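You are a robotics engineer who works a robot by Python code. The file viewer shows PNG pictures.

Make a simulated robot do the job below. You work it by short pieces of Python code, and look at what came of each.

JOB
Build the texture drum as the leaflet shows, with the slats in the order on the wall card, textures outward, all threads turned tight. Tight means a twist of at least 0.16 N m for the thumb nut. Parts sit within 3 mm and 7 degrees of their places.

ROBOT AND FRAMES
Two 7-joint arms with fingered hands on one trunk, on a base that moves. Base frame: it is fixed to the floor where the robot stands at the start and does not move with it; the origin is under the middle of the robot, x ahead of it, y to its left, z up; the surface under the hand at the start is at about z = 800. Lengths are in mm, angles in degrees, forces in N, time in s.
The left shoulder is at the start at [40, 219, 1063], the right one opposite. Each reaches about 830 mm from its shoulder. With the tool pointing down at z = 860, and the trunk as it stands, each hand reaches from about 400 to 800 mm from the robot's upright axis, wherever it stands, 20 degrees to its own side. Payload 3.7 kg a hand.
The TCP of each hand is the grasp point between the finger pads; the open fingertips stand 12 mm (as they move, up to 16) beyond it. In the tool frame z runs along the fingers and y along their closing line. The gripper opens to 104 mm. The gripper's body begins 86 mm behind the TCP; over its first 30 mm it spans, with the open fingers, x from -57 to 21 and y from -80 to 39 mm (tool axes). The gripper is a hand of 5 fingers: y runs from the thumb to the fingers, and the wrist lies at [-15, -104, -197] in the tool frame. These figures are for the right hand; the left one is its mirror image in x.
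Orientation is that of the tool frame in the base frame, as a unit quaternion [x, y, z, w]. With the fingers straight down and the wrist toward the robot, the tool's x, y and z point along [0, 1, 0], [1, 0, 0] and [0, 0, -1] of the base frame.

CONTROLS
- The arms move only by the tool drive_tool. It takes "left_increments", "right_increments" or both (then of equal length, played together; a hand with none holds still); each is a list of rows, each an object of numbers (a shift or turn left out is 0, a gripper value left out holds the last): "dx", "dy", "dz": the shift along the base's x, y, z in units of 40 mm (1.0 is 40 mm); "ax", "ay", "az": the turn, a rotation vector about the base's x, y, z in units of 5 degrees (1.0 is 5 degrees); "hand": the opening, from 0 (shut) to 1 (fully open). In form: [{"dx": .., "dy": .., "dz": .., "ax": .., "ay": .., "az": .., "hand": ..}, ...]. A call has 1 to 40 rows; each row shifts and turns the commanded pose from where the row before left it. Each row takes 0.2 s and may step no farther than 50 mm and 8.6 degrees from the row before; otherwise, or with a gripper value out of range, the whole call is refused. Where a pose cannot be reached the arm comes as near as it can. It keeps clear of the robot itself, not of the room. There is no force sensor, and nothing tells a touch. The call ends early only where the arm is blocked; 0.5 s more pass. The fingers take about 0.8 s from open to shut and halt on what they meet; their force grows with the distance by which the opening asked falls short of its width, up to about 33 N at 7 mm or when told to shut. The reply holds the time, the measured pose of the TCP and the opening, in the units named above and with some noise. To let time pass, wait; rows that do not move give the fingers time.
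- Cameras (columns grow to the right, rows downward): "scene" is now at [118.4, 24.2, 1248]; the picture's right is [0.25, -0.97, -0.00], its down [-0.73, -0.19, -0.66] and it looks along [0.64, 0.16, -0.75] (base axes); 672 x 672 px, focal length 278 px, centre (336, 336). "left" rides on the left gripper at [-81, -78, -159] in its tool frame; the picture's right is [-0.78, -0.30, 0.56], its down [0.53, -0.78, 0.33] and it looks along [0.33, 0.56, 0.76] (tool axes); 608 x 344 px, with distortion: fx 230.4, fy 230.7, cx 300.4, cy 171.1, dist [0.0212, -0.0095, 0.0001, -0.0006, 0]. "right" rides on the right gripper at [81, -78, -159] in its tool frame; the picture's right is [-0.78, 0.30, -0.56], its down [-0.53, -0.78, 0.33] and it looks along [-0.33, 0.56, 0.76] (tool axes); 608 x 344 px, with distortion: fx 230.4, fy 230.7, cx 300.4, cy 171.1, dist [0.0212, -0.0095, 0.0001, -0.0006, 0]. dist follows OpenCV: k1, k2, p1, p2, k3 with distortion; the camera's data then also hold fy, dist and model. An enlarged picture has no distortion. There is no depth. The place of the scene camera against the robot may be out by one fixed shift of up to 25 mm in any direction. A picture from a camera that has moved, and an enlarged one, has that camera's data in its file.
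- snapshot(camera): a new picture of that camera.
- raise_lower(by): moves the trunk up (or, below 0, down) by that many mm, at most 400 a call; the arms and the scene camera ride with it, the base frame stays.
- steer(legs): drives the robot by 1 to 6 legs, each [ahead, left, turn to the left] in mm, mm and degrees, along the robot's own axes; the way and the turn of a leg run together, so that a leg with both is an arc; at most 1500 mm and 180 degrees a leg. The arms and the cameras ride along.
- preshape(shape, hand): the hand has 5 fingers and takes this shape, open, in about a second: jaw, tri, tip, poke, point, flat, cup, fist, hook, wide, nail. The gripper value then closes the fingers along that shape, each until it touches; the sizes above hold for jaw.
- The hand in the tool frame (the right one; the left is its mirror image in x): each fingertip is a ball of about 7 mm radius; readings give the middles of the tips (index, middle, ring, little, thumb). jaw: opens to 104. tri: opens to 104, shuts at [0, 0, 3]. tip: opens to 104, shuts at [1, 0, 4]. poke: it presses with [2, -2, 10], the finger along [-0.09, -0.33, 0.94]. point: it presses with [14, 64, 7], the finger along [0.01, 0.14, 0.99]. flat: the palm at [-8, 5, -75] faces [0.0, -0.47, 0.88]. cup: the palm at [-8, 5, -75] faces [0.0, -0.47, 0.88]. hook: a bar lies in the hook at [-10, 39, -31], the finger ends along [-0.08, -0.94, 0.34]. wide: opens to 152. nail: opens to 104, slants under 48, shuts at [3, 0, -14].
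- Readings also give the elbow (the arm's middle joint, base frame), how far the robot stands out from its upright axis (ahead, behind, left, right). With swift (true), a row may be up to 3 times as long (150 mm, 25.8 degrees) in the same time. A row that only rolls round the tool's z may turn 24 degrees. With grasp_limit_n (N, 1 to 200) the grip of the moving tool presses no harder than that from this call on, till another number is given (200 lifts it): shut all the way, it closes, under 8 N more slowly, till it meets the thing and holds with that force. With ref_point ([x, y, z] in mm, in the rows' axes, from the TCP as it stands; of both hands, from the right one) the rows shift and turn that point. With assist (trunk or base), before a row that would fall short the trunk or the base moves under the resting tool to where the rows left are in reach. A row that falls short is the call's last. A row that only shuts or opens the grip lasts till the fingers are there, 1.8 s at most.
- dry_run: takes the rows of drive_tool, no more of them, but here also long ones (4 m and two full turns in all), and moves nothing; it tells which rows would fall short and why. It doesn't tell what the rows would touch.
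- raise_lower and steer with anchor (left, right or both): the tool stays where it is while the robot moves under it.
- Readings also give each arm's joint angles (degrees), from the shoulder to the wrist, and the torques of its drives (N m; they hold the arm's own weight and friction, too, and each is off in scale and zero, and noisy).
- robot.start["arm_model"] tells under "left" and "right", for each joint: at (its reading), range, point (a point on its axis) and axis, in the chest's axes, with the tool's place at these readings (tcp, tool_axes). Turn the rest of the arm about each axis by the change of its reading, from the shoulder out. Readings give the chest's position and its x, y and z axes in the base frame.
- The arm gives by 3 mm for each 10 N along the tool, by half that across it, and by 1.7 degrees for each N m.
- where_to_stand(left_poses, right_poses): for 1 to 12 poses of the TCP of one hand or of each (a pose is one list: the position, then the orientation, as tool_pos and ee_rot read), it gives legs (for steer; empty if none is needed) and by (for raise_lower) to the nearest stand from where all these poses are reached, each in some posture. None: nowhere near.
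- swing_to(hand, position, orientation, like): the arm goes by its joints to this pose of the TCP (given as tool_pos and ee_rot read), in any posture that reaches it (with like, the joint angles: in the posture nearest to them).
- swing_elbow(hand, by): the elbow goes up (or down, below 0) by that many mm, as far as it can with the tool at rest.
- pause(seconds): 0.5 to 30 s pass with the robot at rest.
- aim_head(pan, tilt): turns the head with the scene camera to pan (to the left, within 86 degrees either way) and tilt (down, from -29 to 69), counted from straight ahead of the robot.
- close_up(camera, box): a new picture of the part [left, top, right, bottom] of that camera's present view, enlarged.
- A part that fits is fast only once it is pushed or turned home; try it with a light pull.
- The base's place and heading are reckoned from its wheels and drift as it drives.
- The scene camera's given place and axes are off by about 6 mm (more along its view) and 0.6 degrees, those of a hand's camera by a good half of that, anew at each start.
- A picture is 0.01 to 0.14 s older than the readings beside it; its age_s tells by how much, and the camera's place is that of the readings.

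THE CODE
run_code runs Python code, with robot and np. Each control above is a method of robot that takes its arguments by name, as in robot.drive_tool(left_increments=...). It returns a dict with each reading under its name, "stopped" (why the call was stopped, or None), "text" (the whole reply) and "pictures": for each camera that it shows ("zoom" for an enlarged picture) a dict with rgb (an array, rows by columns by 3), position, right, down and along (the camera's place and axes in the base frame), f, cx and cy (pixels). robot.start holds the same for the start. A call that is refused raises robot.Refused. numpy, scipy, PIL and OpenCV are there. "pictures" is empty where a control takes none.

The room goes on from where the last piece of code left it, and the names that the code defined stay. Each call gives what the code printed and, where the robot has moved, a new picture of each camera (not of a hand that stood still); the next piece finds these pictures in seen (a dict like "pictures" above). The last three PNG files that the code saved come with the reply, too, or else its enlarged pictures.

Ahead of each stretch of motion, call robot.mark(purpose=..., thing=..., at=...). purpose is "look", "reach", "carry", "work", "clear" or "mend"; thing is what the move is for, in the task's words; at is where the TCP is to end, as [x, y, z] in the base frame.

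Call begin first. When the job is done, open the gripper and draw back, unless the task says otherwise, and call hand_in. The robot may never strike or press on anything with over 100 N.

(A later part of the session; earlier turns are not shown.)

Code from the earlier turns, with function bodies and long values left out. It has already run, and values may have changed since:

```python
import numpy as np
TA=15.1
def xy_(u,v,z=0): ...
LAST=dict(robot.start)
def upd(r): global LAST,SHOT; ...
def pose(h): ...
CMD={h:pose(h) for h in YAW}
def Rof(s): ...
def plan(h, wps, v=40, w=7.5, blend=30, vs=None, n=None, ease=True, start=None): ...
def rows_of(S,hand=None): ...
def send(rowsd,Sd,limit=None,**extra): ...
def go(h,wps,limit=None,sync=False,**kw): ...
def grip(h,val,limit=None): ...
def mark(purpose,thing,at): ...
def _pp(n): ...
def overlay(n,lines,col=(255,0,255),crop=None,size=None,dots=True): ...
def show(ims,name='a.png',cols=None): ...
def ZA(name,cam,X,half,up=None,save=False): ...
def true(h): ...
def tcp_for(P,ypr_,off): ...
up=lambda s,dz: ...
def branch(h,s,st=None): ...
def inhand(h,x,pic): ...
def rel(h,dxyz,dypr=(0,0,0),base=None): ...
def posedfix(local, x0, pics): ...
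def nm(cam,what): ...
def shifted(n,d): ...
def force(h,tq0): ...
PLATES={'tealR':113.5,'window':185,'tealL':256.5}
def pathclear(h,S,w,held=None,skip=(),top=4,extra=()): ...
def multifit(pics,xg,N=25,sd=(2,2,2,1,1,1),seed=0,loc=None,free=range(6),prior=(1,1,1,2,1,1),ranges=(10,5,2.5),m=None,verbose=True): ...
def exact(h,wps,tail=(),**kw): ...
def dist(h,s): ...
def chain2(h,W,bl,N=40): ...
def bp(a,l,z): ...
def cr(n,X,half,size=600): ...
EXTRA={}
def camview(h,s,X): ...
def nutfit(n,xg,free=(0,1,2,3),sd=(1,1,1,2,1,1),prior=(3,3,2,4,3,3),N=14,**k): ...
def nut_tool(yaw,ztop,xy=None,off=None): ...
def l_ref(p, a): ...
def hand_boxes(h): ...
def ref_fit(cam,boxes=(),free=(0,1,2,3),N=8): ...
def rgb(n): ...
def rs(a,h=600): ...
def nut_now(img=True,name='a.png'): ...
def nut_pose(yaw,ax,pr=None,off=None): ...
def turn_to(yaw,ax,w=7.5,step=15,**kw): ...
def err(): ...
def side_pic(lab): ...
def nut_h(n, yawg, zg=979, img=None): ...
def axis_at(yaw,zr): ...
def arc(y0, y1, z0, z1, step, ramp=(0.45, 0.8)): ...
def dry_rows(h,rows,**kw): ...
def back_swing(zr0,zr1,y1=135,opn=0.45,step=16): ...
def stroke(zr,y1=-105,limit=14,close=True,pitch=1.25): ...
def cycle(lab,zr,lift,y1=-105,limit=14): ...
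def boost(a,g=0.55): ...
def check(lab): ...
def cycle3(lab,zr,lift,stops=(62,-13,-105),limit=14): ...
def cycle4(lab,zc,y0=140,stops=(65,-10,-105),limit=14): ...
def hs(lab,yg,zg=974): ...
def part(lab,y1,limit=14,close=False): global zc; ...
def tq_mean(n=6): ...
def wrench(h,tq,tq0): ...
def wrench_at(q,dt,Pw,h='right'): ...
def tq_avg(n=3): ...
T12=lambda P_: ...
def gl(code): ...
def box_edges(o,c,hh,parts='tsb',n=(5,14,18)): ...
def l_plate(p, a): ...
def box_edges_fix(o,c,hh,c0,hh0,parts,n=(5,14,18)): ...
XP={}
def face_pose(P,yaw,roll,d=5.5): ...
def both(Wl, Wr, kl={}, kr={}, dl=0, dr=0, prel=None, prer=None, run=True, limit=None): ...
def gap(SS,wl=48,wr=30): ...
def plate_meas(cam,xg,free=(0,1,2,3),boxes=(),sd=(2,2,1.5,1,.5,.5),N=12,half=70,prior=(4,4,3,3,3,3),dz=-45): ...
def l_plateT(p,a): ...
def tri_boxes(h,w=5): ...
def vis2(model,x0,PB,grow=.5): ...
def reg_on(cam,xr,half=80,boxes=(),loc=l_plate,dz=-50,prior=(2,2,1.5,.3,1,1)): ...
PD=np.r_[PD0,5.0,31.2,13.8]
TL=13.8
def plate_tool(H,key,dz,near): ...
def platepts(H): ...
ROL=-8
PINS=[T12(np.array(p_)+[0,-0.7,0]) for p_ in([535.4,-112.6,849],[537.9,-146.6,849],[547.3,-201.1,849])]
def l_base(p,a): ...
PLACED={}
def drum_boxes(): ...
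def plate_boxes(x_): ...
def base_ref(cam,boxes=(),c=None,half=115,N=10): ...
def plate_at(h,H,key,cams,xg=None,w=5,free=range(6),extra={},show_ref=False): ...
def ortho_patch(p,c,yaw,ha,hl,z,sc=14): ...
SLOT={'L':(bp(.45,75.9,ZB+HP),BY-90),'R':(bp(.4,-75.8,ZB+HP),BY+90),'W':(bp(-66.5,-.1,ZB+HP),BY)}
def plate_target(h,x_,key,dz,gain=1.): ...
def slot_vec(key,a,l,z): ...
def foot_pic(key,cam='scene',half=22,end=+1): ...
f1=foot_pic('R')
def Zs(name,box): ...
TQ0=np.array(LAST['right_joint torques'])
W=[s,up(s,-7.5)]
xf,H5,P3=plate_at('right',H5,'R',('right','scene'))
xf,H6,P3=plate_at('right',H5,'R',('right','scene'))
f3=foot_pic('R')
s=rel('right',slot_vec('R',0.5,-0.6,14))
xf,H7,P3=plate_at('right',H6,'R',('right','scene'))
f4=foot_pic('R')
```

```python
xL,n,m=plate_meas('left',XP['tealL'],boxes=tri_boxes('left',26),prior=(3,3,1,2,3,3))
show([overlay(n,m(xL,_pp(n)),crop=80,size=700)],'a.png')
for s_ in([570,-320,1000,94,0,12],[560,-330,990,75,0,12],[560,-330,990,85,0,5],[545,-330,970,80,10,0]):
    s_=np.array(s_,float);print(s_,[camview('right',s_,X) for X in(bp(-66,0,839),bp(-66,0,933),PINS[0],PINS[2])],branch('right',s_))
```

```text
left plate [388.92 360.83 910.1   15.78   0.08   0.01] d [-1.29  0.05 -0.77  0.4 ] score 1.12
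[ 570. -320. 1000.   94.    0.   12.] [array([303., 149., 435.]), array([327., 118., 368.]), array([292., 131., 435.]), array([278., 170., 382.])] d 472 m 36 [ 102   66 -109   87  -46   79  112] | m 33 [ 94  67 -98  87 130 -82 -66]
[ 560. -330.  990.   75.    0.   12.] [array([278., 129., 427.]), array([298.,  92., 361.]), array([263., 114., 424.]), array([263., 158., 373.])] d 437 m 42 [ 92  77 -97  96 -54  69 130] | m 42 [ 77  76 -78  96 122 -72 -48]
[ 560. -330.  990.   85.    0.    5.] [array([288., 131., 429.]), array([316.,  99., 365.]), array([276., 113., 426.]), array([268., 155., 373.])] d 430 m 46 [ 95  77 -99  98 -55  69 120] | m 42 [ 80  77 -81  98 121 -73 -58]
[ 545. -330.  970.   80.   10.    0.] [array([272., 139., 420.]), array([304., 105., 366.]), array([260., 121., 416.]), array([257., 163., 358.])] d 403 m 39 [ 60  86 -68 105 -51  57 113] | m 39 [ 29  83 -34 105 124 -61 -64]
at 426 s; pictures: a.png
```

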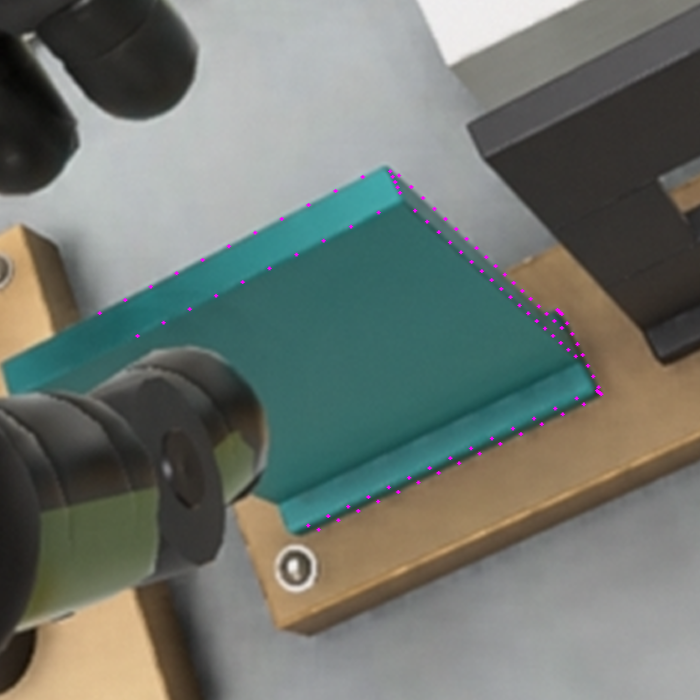

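```python
s=rel('right',slot_vec('R',0,-1.0,-1.6));mark('carry','teal guard',s)
r=go('right',[s],v=2)
mark('clear','teal guard',[655,-310,990])
rows=[dict(rows_of(np.array([CMD['right'],rel('right',slot_vec('R',-1.7,0,0))]))[0],hand=0.082),{'dx':0.}]
S=np.array([CMD['right'],rel('right',slot_vec('R',-1.7,0,0)),rel('right',slot_vec('R',-1.7,0,0))])
r=send({'right':rows},{'right':S});print(LAST['right_fingertips'])
POFF=np.array([0,-1.6,3.3])
gL=face_pose(xL[:3],15.6,ROL,5.5);e=true('left')-CMD['left']
Wl=[gL-e];kl=dict(v=8)
Wr=[rel('right',[0,0,16]),rel('right',[0,-3,42]),np.r_[655,-310,990,62,0,5]];kr=dict(vs=[6,16,35],blend=[3,18],w=7)
r,SS=both(Wl,Wr,kl,kr)
x1,n,m=plate_meas('left',XP['tealL'],boxes=tri_boxes('left',26),prior=(3,3,1,2,3,3))
H=inhand('left',x1,n);print('in hand',H[0].round(2),'want',(Rof(gL).T@(xL[:3]-gL[:3])).round(2))
ZA('Sq','scene',bp(0,-40,880),90)
show([overlay(n,m(x1,_pp(n)),crop=80,size=700),cr('Sq',bp(0,-40,880),85,700)],'a.png')
```

```text
right true [ 643.73 -192.    932.18   91.03    4.61   11.58] err [-0.35  2.65  2.44 -0.05 -0.04 -0.09] w 0.0 q [ 72.  45. -75.  70. 119. -76. -61.] elb [ 445. -454. 1132.] t 426.6
right true [ 642.62 -195.17  931.97   90.94    4.54   11.7 ] err [-1.59  1.16  2.22 -0.14 -0.11  0.03] w 6.9 q [ 72.  45. -75.  70. 120. -76. -61.] elb [ 440. -456. 1134.] t 427.5
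[[9.9, 8.7, 4.0], [-9.6, 8.4, 3.4], [-26.4, -3.7, -64.6], [-37.1, -5.4, -70.3], [0.2, -15.1, 2.5]]
11 every row is in reach | left fingertips at the last pose, as now bent (base frame): [[414.0, 360.0, 906.0], [410.0, 377.0, 903.0], [377.0, 393.0, 959.0], [373.0, 404.0, 964.0], [373.0, 358.0, 905.0]]
left true [391.15 362.71 909.74  15.41   0.06  -7.88] err [-2.78 -2.29  1.81 -0.08 -0.23 -0.27] w 25.8 q [ 26. 104. -58. 130.  43. -29.  69.] elb [  41.  453. 1260.] t 430.2
right true [ 654.37 -305.36  992.63   61.99    0.12    5.15] err [-0.63  4.64  2.63 -0.01  0.12  0.15] w 7.1 q [ 77.  67. -75.  88. 110. -65. -36.] elb [ 365. -541. 1171.] t 430.2
left plate [390.16 361.43 911.22  15.72   0.08   0.01] d [-0.04  0.64  0.35  0.34] score 1.13
in hand [-1.16 -1.29 -1.33] want [-0.77 -1.6  -2.15]
at 430 s; pictures: scene, right, left, a.png
```

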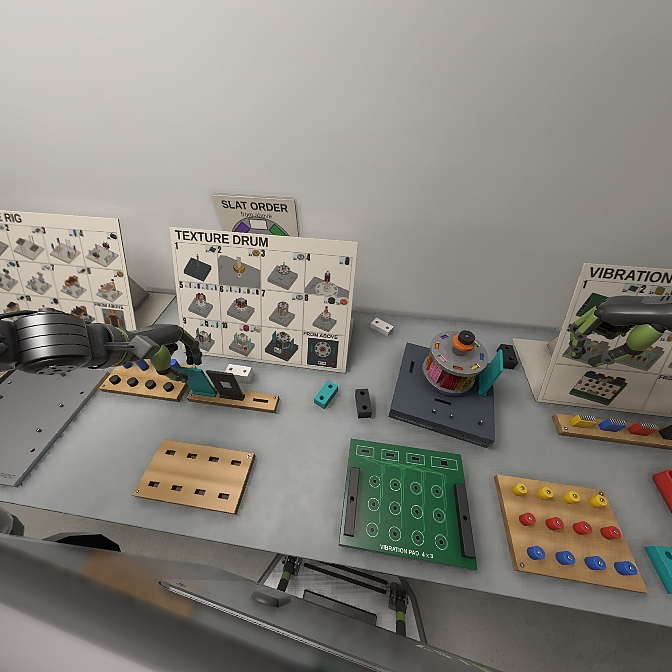

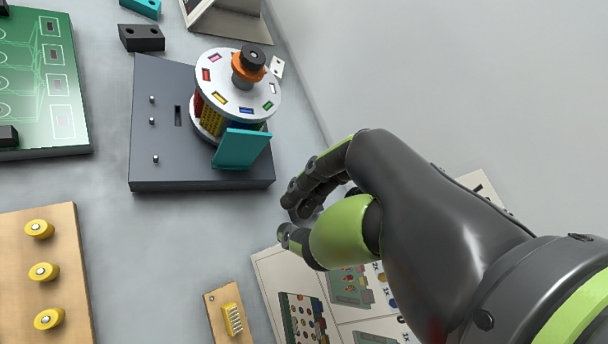

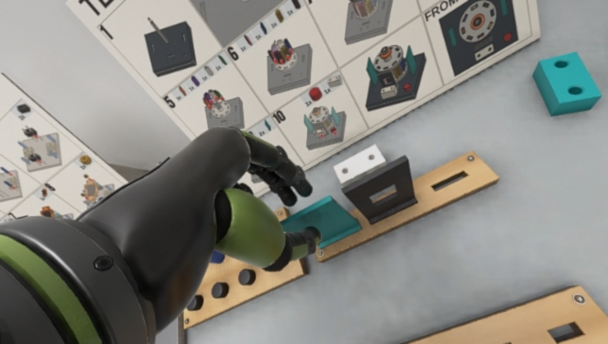

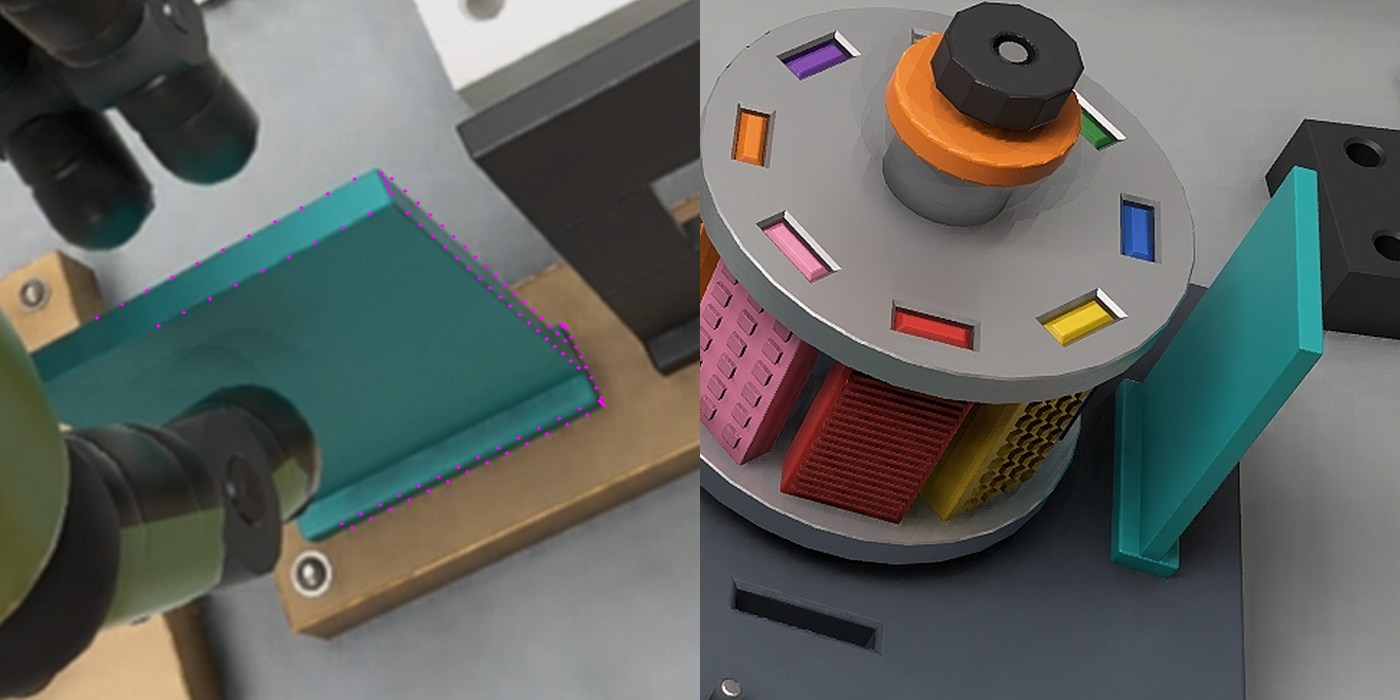

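```python
PLACED['R']=np.r_[SLOT['R'][0],SLOT['R'][1],0,0,PD];EXTRA['gR']=(SLOT['R'][0]-[0,0,47],[6,54,94],SLOT['R'][1]);PLATES.pop('tealR',None)
mark('reach','teal guard',rel('left',[0,0,-1.2]))
r=go('left',[rel('left',[0,0,-1.2])],v=3)
r=grip('left',0,10)
TQ0=np.array(LAST['left_joint torques'])
s=rel('left',[0,0,32]);mark('carry','teal guard',s)
W=[rel('left',[0,0,15]),s]
ok,t,S=exact('left',W,v=12,vs=[5,12],blend=1);print(ok,t)
if ok:
    r=go('left',W,v=12,vs=[5,12],blend=1)
    print(force('left',TQ0),LAST['left_fingertips'])
    xg=np.r_[XP['tealL'][:3]+[0,0,32],15.6,0,0,PD]
    SH={c:reg_on(c,XP['window']) for c in('left','scene')}
    pics=[nm('left','pl'),nm('scene','pl')]
    for n_,c_ in zip(pics,('left','scene')): ZA(n_,c_,xg[:3]-[0,0,52],75)
    P3=[shifted(n_,SH[c_]) for n_,c_ in zip(pics,('left','scene'))];B=tri_boxes('left')
    m=vis2(posedfix(l_plateT,xg,P3),xg,[(P3[0],B),(P3[1],B)])
    x2=multifit(P3,xg,N=24,sd=(1.5,1.5,1.5,1,1.5,1.5),m=m,prior=(2,2,1.5,3,3,3),ranges=(14,7,2.5))
    xr_=x2.copy();xr_[:3]+=SH['left'];HL=inhand('left',xr_,pics[0]);print(HL)
    show([overlay(n_,m(x2,_pp(n_)),crop=40,size=700) for n_ in P3],'a.png')
```

```text
left true [391.22 361.73 906.41  15.42  -0.1   -7.8 ] err [-2.72 -3.27 -0.32 -0.07 -0.39 -0.18] w 25.8 q [ 26. 104. -58. 130.  43. -29.  69.] elb [  44.  450. 1262.] t 430.7
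left true [391.28 361.94 906.48  15.45  -0.06  -7.78] err [-2.66 -3.06 -0.25 -0.04 -0.35 -0.17] w 0.6 q [ 26. 104. -58. 130.  43. -29.  69.] elb [  45.  453. 1261.] t 432.6
[[-8.8, 5.0, 4.7], [9.3, 5.5, 3.1], [24.6, -6.9, -60.8], [36.3, -7.5, -67.3], [-0.5, -9.8, 2.6]]
True every row is in reach
left true [390.29 362.61 937.77  15.5   -0.05  -7.81] err [-3.65 -2.39 -0.96  0.   -0.33 -0.2 ] w 0.6 q [ 26. 108. -53. 131.  52. -29.  64.] elb [  37.  448. 1280.] t 434.1
[-0.88 -1.6   2.52] [[-9.0, 3.5, 4.9], [9.7, 5.4, 3.4], [25.6, -5.4, -65.8], [36.3, -5.3, -70.4], [-0.5, -9.8, 2.6]]
left shift [-0.89  0.56 -0.34] 1.2
scene shift [0.07 0.18 0.16] 1.07
1.095 [389.06 361.03 941.31  11.34  -0.68   2.5 ]
0.716 [388.04 360.41 943.24  12.76   1.54   0.01]
0.708 [390.23 360.29 939.3   12.23   0.79  -0.63]
(array([-0.86, -2.32, -3.11]), array([[-0.07,  0.99, -0.14],
       [ 1.  ,  0.07,  0.04],
       [ 0.05, -0.13, -0.99]]))
at 434 s; pictures: scene, left, a.png
```

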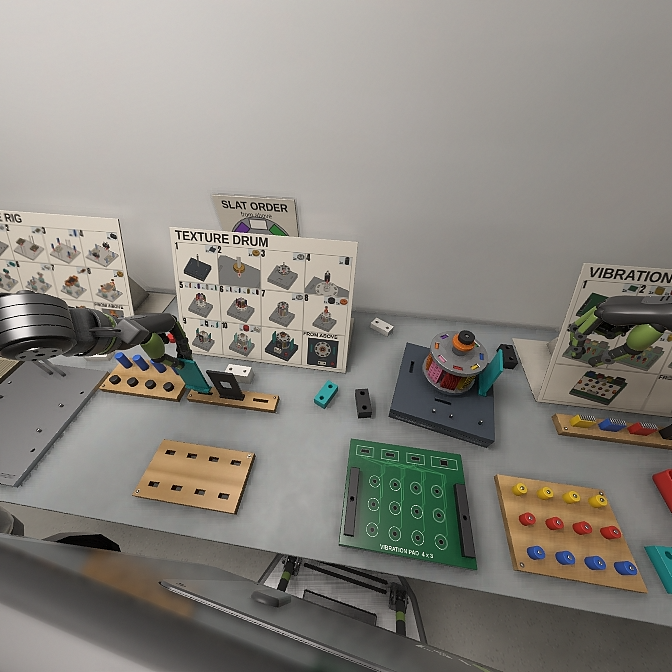

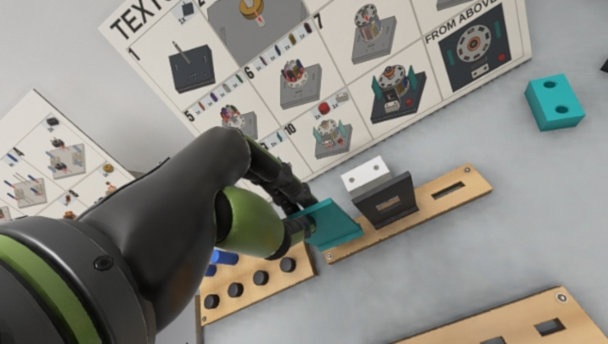

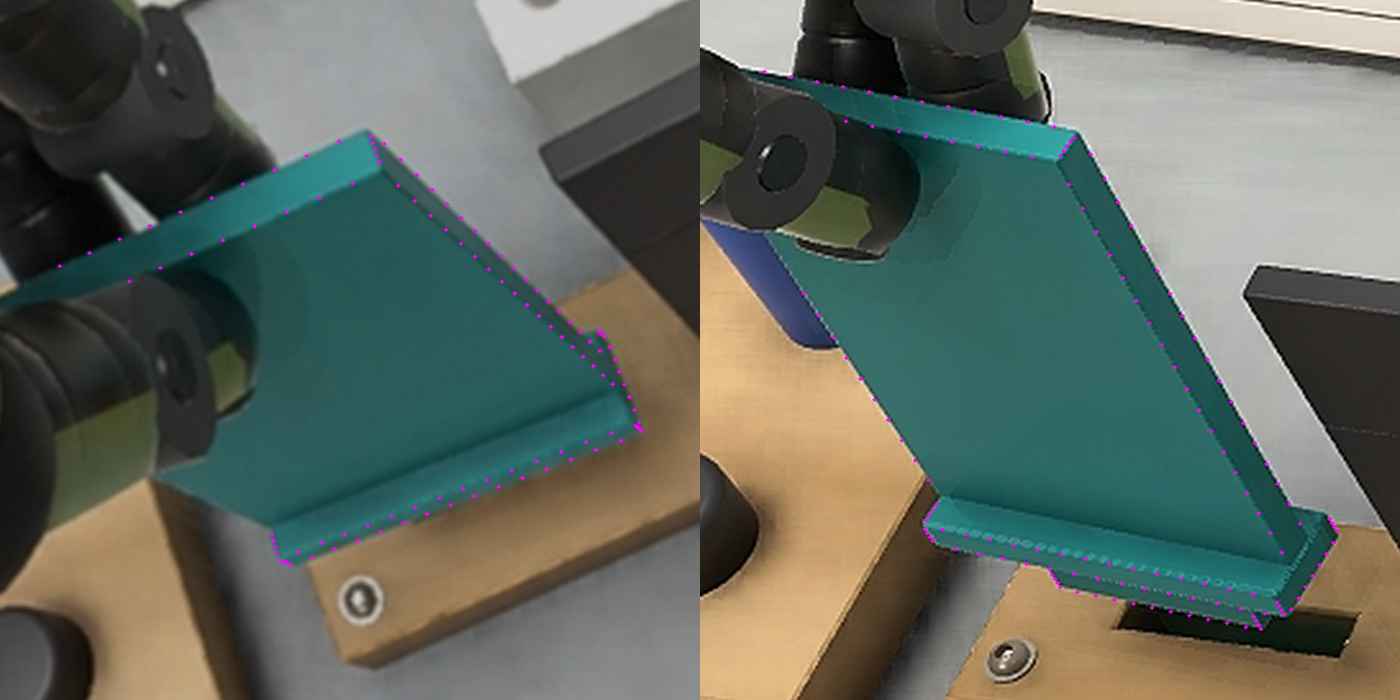

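```python
PLATES.pop('tealL',None);EXTRA['wblock']=(T12(xy_(528,194,815)),[26,58,32],TA)
hL=plate_tool(HL,'L',TL+11,-86);print(hL)
c0=CMD['left'].copy();e=(true('left')-CMD['left'])
Wl=[np.r_[xy_(515,250,972),8,c0[4],c0[5]],np.r_[xy_(535,60,985),-35,hL[4],hL[5]],np.r_[hL[:3]+[-12,45,28],-75,hL[4:]],np.r_[hL[:3]+[0,4,12],hL[3:]],hL]
kl=dict(blend=[25,80,30,8],vs=[22,40,40,22,10],w=7.5)
ok,t,S=exact('left',Wl,[{'dz':-.2}]*4,**kl);print(ok,t,len(S),min(dist('left',s_) for s_ in S))
print(pathclear('left',S,5,held=platepts(HL),top=8))
```

```text
[630.06 -46.26 954.61 -81.48   2.55  -7.82]
True every row is in reach 20 290.55416404184854
[(2.7, 'top1', 99, 19.0), (11.2, 'base', 99, 19.0), (11.5, 'window', 99, 0.0), (19.0, 'top0', 0, 19.0), (19.4, 'disc', 99, 19.0), (20.8, 'orange', 99, 19.0), (23.0, 'orangeT', 0, 19.0), (23.2, 'wash1', 1, 19.0)]
at 434 s; pictures: scene
```

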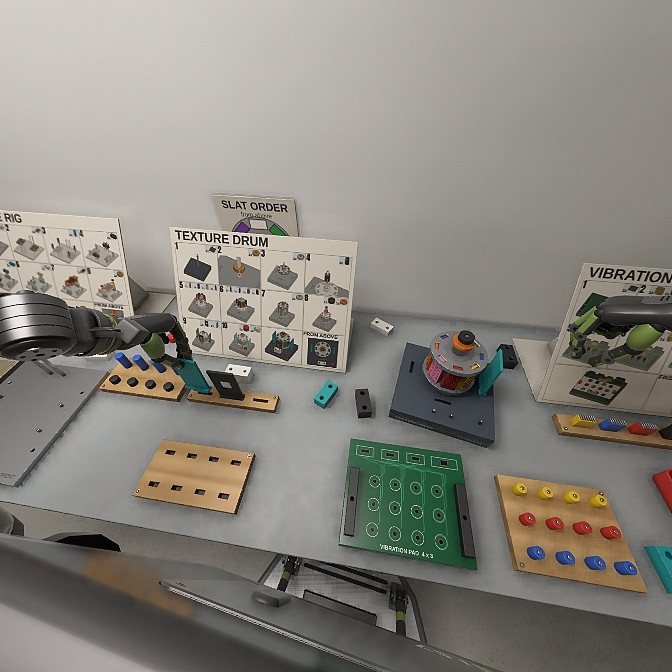

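```python
ec=np.r_[-2.,-2,0,0,0,0]
Wl=[w_-ec for w_ in Wl]
mark('carry','teal guard',Wl[-1])
r=go('left',Wl,**kl);print(LAST['left_fingertips'])
xf,H2,P3=plate_at('left',HL,'L',('left','scene'),show_ref=True);print(H2[0])
```

```text
left true [628.06 -45.98 954.69 -81.66   2.26  -7.88] err [-4.   -1.72  0.08 -0.18 -0.28 -0.06] w 0.6 q [ 65.   5. -52.  60.  84. -83. -45.] elb [ 399.  210. 1082.] t 438.9
[[-9.0, 3.5, 4.9], [9.7, 5.4, 3.4], [25.6, -5.4, -65.8], [36.3, -5.3, -70.4], [-0.5, -9.8, 2.6]]
left off [0.34 0.52 1.07] yaw 0.01 score 1.02
scene off [0.33 0.34 0.46] yaw 0.02 score 1.1
pred tip-slot (across,along,up) [-0.45 -2.49 10.02] top [ 0.08 -2.34 23.82] yaw -0.18 lean [0.28 0.08]
fit  tip-slot (across,along,up) [-2.89 -2.58  9.49] top [ 0.42 -2.03 23.23] yaw -0.25 lean [1.76 0.29]
score 1.13
[-0.48 -1.98 -2.56]
at 439 s; pictures: scene, left, a.png, b.png
```

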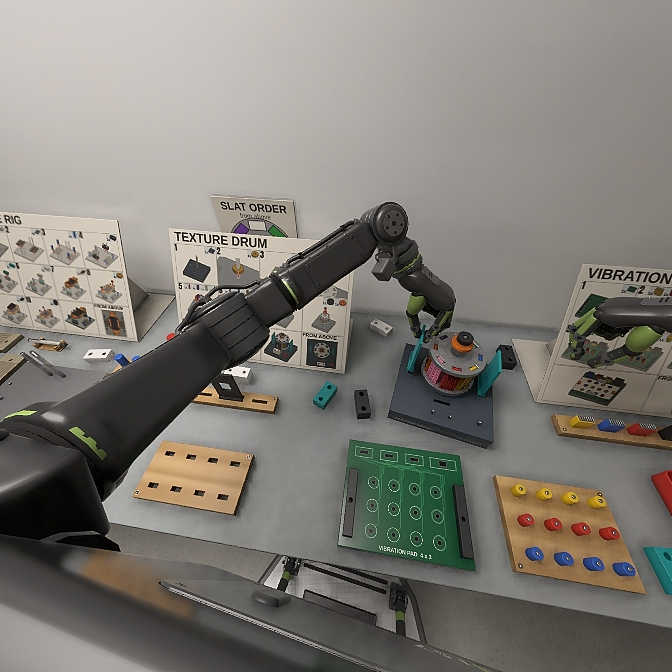

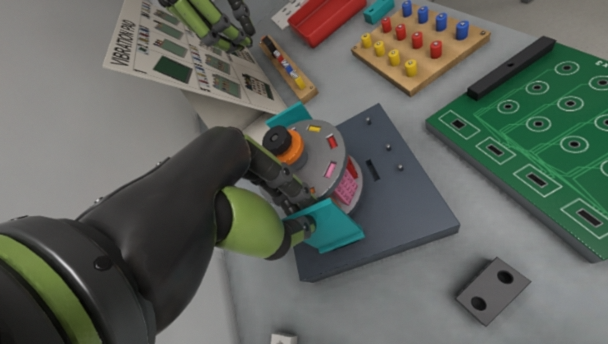

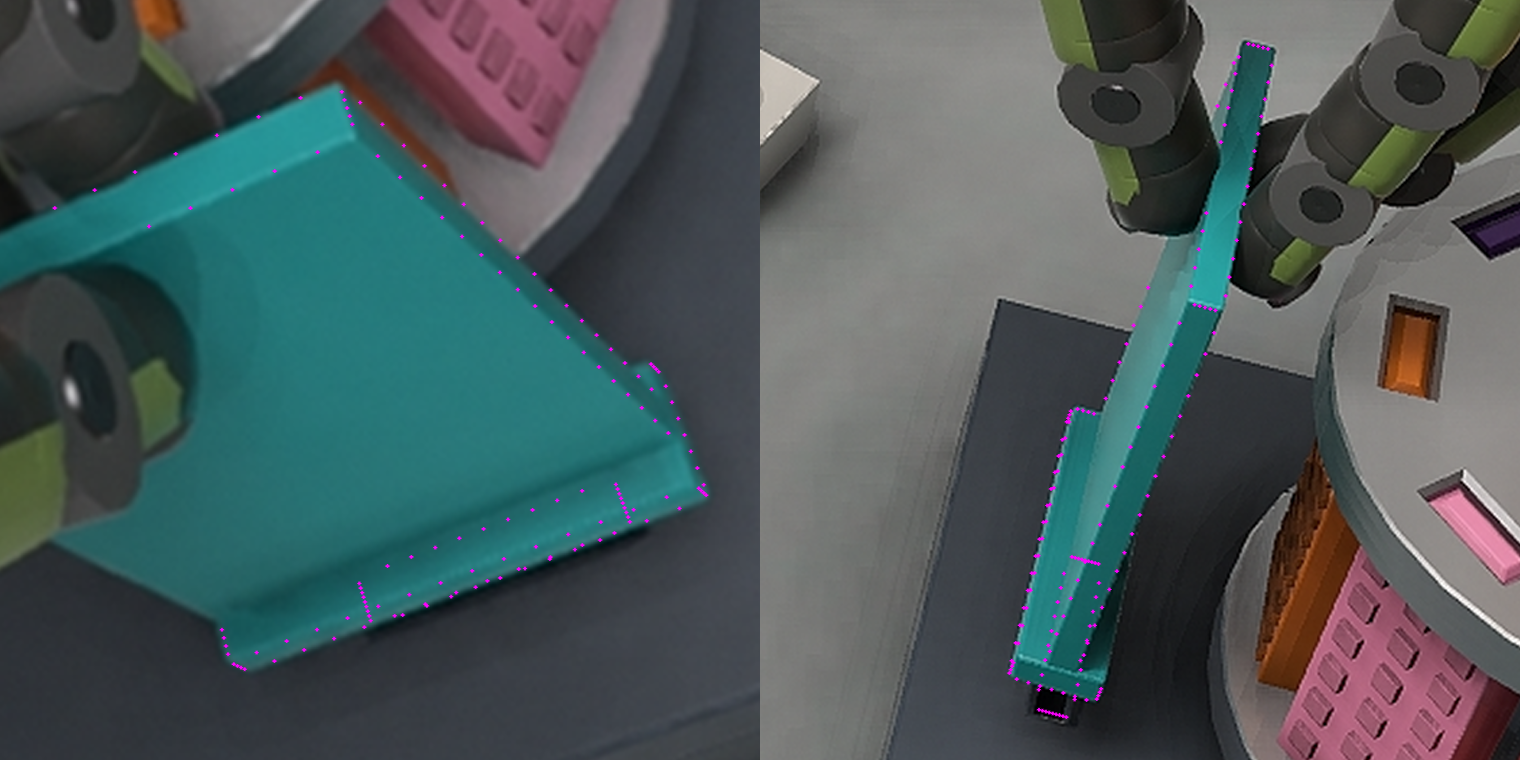

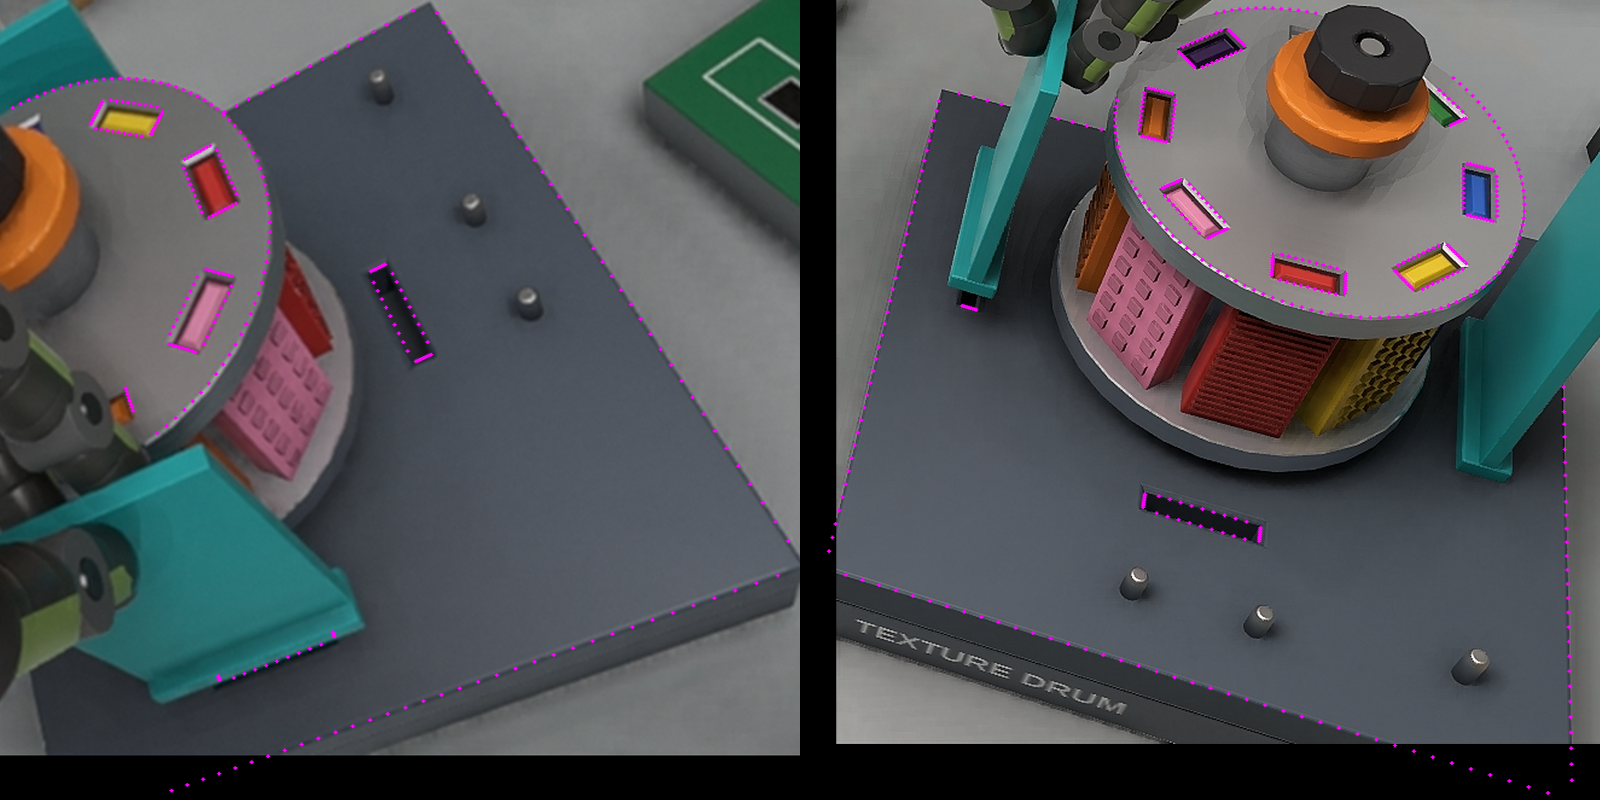

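```python
s=plate_target('left',xf,'L',TL+2.8,.9);print(s-CMD['left'])
mark('carry','teal guard',s)
r=go('left',[s],v=4,w=1.5)
xf,H3,P3=plate_at('left',H2,'L',('left','scene'));print(H3[0],LAST['left_fingertips'])
```

```text
[ 2.08  0.23 -6.61  0.22  1.59  0.15]
left true [631.1  -45.12 948.64 -81.12   4.11  -8.05] err [-3.05 -1.09  0.64  0.14 -0.03 -0.38] w 0.6 q [ 64.   6. -51.  60.  84. -82. -46.] elb [ 398.  213. 1076.] t 439.8
left off [ 1.34 -0.41  1.06] yaw 0.0 score 1.04
scene off [0.26 0.34 0.49] yaw -0.0 score 1.1
pred tip-slot (across,along,up) [-1.09 -0.5   3.33] top [-1.28  0.12 17.13] yaw 0.27 lean [-0.1   0.33]
fit  tip-slot (across,along,up) [-0.93 -0.34  2.89] top [-1.1   0.23 16.69] yaw 0.37 lean [-0.09  0.3 ]
score 1.13
[-0.33 -1.83 -2.12] [[-9.0, 3.5, 4.9], [9.7, 5.4, 3.4], [25.6, -5.4, -65.8], [36.3, -5.3, -70.4], [-0.5, -9.8, 2.6]]
at 440 s; pictures: scene, left, a.png
```

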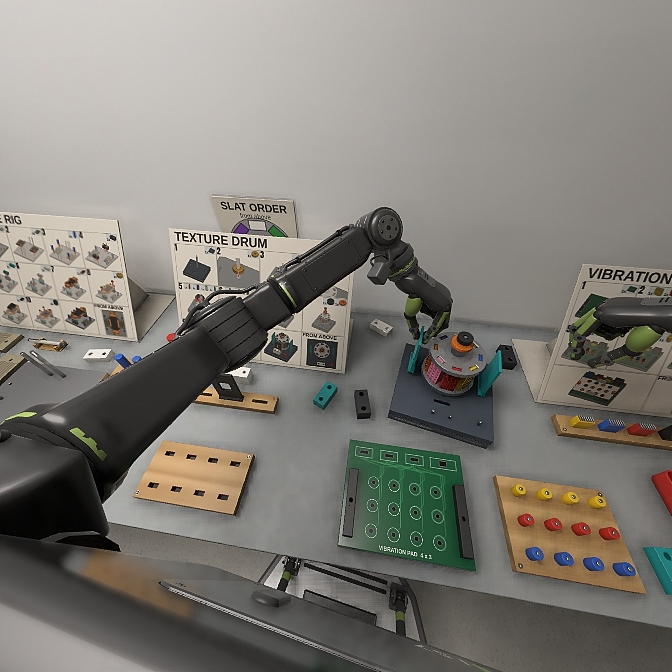

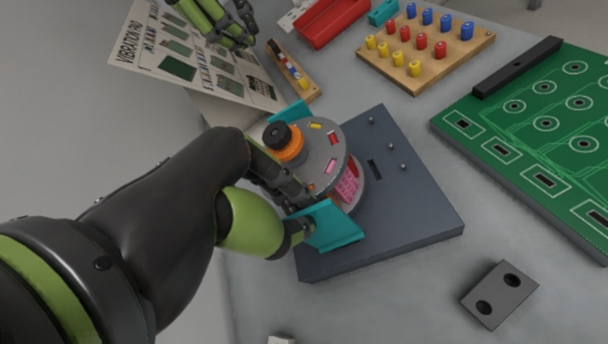

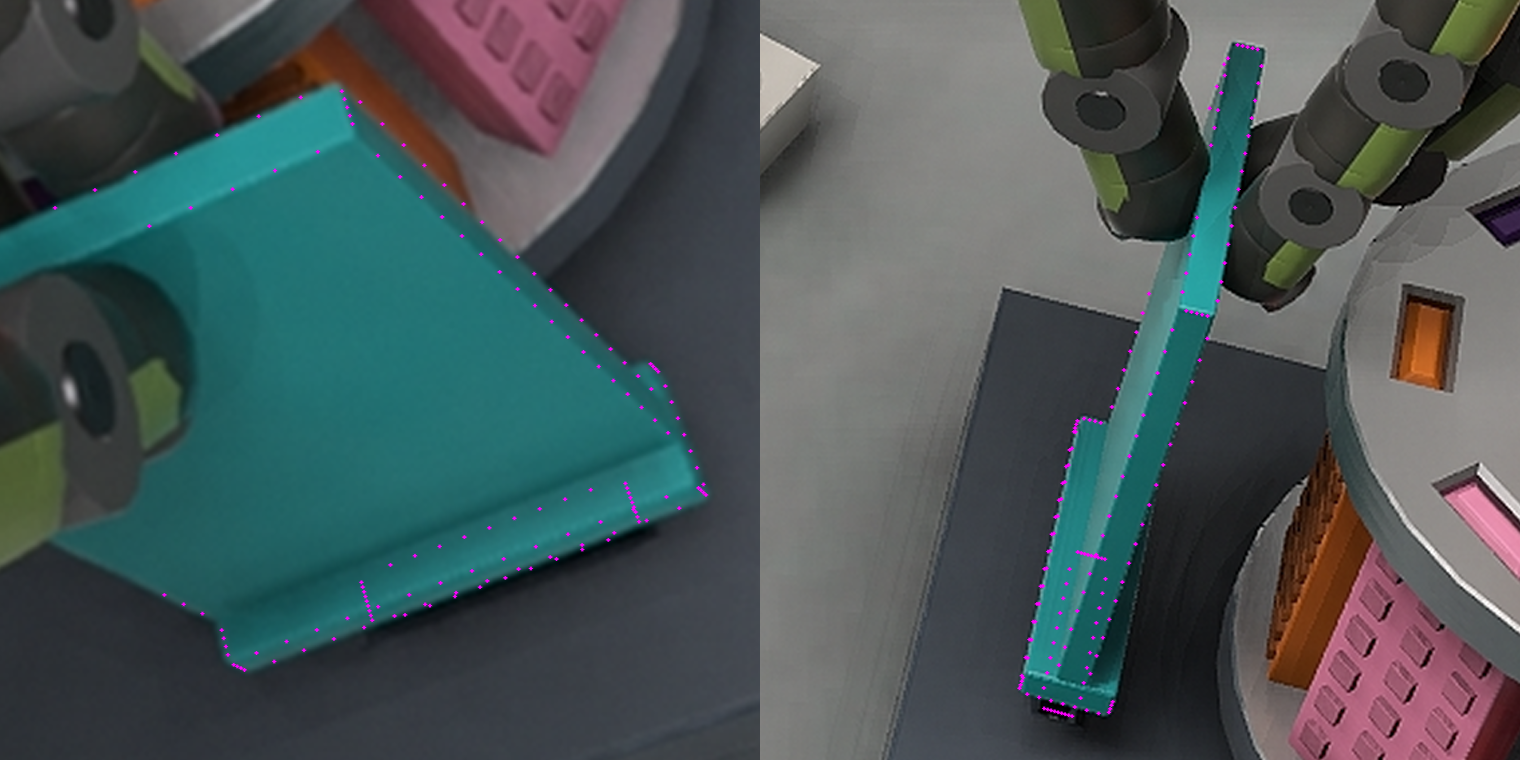

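```python
TQ0=np.array(LAST['left_joint torques'])
s=rel('left',slot_vec('L',0.8,0.2,-1.0));W=[s,up(s,-7),up(s,-20.5)]
mark('work','teal guard',W[-1])
r=go('left',W,v=4,vs=[2,3,4],blend=0.3)
print('F',force('left',TQ0),LAST['left_fingertips'])
xf,H4,P3=plate_at('left',H3,'L',('left','scene'));print(H4[0])
```

```text
left true [630.83 -46.36 930.53 -81.14   4.38  -7.79] err [-3.57 -1.54  4.03  0.12  0.24 -0.12] w 0.6 q [ 63.   5. -51.  58.  84. -81. -48.] elb [ 394.  210. 1069.] t 441.6
F [ 1.88 -0.33  8.09] [[-9.0, 3.5, 4.9], [8.5, 6.0, 2.9], [25.6, -5.4, -65.8], [36.3, -5.3, -70.4], [-0.5, -9.8, 2.6]]
left off [0.66 0.4  0.3 ] yaw 0.02 score 1.05
scene off [0.14 0.26 0.51] yaw 0.11 score 1.09
pred tip-slot (across,along,up) [  1.6    0.44 -14.47] top [ 0.95  0.48 -0.67] yaw 0.37 lean [-0.34  0.02]
fit  tip-slot (across,along,up) [  0.03   0.45 -13.56] top [0.77 0.25 0.23] yaw 0.42 lean [ 0.39 -0.11]
score 1.18
[-0.66 -1.96 -3.  ]
at 442 s; pictures: scene, left, a.png
```

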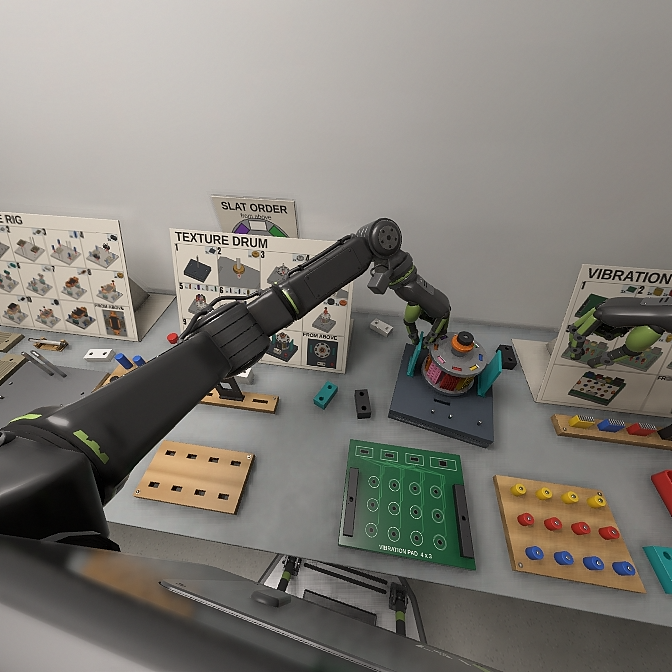

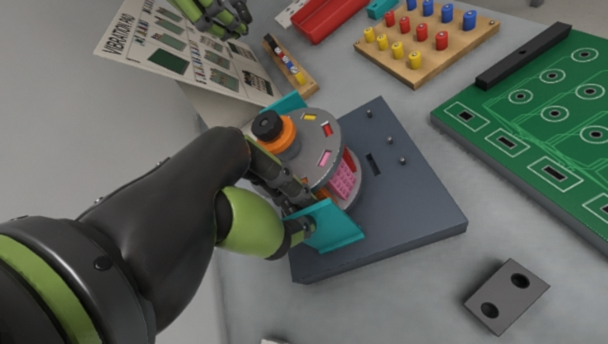

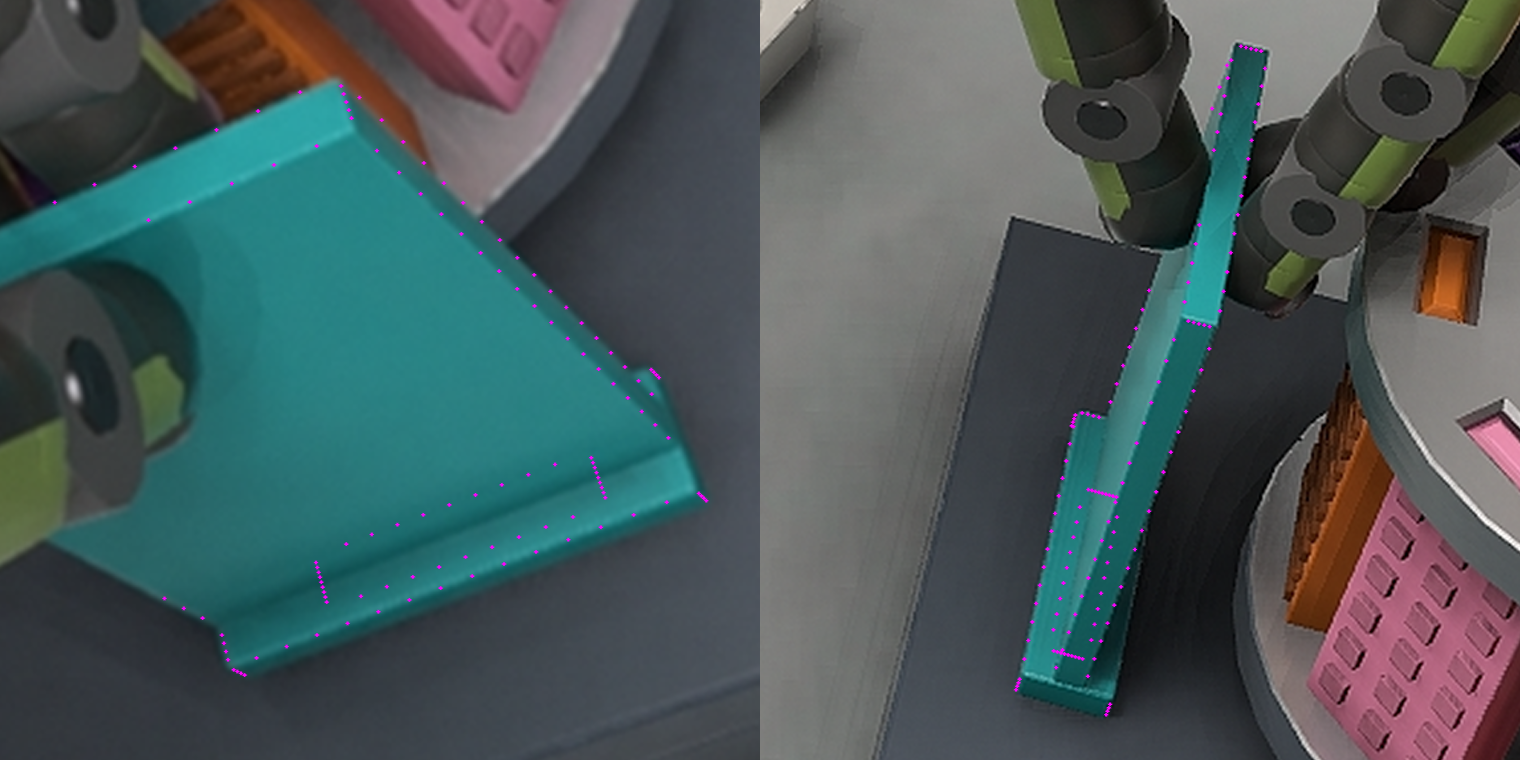

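```python
PLACED['L']=np.r_[SLOT['L'][0],SLOT['L'][1],0,0,PD];EXTRA['gL']=(SLOT['L'][0]-[0,0,47],[6,54,94],SLOT['L'][1])
ROW=16
EOFF=np.array([-0.5,-0.5,3.5])
def edge_pose(P,yaw,roll=ROW,d=7.5): return tcp_for(np.array(P)-[0,0,d],(yaw-90,0,roll),EOFF)
gW=edge_pose(XP['window'][:3],15.3);pW=edge_pose(*SLOT['W']);print(gW,pW,branch('left',gW),branch('left',pW))
s0=rel('left',slot_vec('L',0,0,3));s1_=rel('left',slot_vec('L',-1.9,0,3.3))
Wl=[up(s1_,16),np.r_[s1_[:3]+[-2,4,44],s1_[3:]],np.r_[500,150,985,-78,0,8],up(gW,62),up(gW,34)]
kl=dict(vs=[6,16,42,42,16],blend=[3,18,80,20],w=7)
Wall=[s0,s1_]+Wl+[gW,up(gW,40),np.r_[480,50,985,-80,0,ROW],up(pW,45),pW]
print(chain2('left',Wall,[0,0,3,18,80,20,0,0,15,60,15]))
S,_=plan('left',Wl,start=s1_,**kl);print(pathclear('left',S[3:],10,top=5))
S,_=plan('left',[gW],start=up(gW,34));print(pathclear('left',S,68,top=5))
S,_=plan('left',[pW],start=up(pW,34));print(pathclear('left',S,64,top=8))
```

```text
[407.03 298.62 906.8  -74.7    0.    16.  ] [ 567.86 -125.29  928.9   -85.64    0.     16.  ] d 347 m 25 [ -7  47  18 119 -96  88 108] | m 25 [ -7  47  18 119  84 -88 -72] d 448 m 26 [  50    4  -55   93 -128   76  146] | m 36 [ 76  13 -88  93  72 -50 -18]
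(True, 29, 295, '')
[(6.6, 'gL', 3, 0.0), (8.6, 'top1', 0, 0.0), (14.2, 'top0', 0, 0.0), (17.2, 'window', 6, 15.0), (18.5, 'orangeT', 0, 0.0)]
[(5.2, 'window', 3, 1.8), (75.2, 'wblock', 6, 2.0), (94.7, 'table', 6, 2.0), (136.9, 'leaflet', 3, 2.0), (268.3, 'green', 1, 2.0)]
[(7.4, 'top0', 3, 2.0), (16.1, 'top1', 3, 2.0), (19.3, 'pink', 3, 2.0), (20.1, 'yellow', 0, 2.0), (20.3, 'wash1', 10, 2.0), (21.8, 'pinkT', 3, 2.0), (23.2, 'wash0', 13, 2.0), (23.2, 'yellowT', 0, 2.0)]
at 442 s; pictures: scene
```

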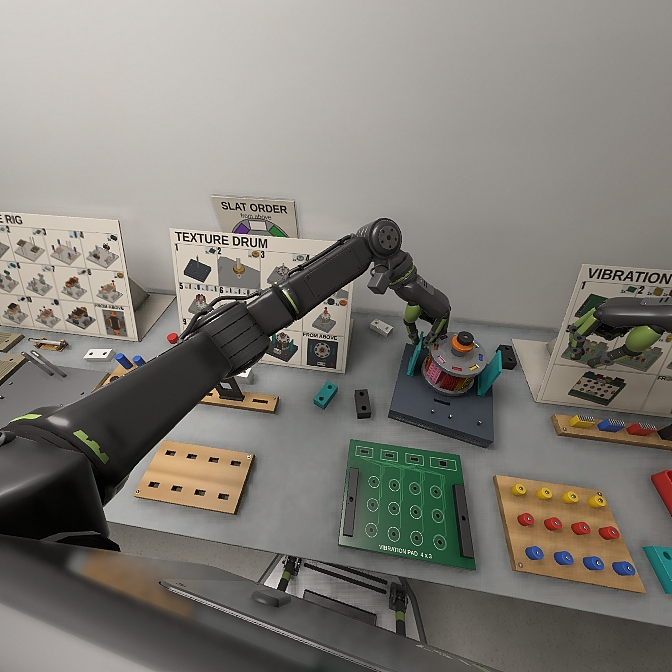

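```python
mark('clear','teal guard',up(s1_,44))
S=np.array([CMD['left'],s0,s1_,s1_]);rows=rows_of(S);rows[1]['hand']=0.088
r=send({'left':rows},{'left':S});print(LAST['left_fingertips'])
ok,t,S=exact('left',Wl,[{'dz':-.25}]*3,hand=0.66,hand_at=2.2,**kl);print(ok,t,len(S))
if ok:
    mark('reach','window plate',Wl[-1])
    r=go('left',Wl,hand=0.66,hand_at=2.2,**kl)
    c_=CMD['left'].copy();r=upd(robot.preshape(shape='tip',hand='left'));print(pose('left')-c_,LAST['left_width'],LAST['left_fingertips'])
    xW,n,m=plate_meas('left',XP['window'],prior=(3,3,1.5,2,3,3))
    ZA('Sq','scene',bp(0,0,880),100)
    show([overlay(n,m(xW,_pp(n)),crop=80,size=700),cr('Sq',bp(0,0,880),100,700)],'a.png')
```

```text
left true [632.42 -44.5  930.89 -81.05   4.07  -8.04] err [-1.84 -1.58  1.09  0.21 -0.07 -0.36] w 6.9 q [ 63.   6. -51.  59.  84. -81. -48.] elb [ 394.  211. 1070.] t 442.7
[[-9.0, 7.6, 5.5], [9.8, 8.1, 2.8], [25.6, -5.4, -65.8], [36.3, -5.3, -70.4], [0.5, -13.6, 3.7]]
True every row is in reach 19
left true [406.24 296.34 944.74 -74.78   0.05  15.69] err [-0.79 -2.28  3.94 -0.08  0.05 -0.31] w 68.5 q [ 14.  96. -31. 121. 119. -43. -79.] elb [  72.  463. 1231.] t 447.4
[-0.43 -2.02  3.2  -0.12  0.1  -0.47] 97.4 [[0.0, 58.0, 3.0], [8.7, -3.5, -42.9], [24.7, -7.0, -55.7], [35.5, -8.7, -61.9], [-0.2, -59.1, 1.4]]
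left plate [409.22 299.11 911.86  15.5    0.1   -0.01] d [ 1.85 -0.12  1.07  0.25] score 1.11
at 450 s; pictures: scene, left, a.png
```

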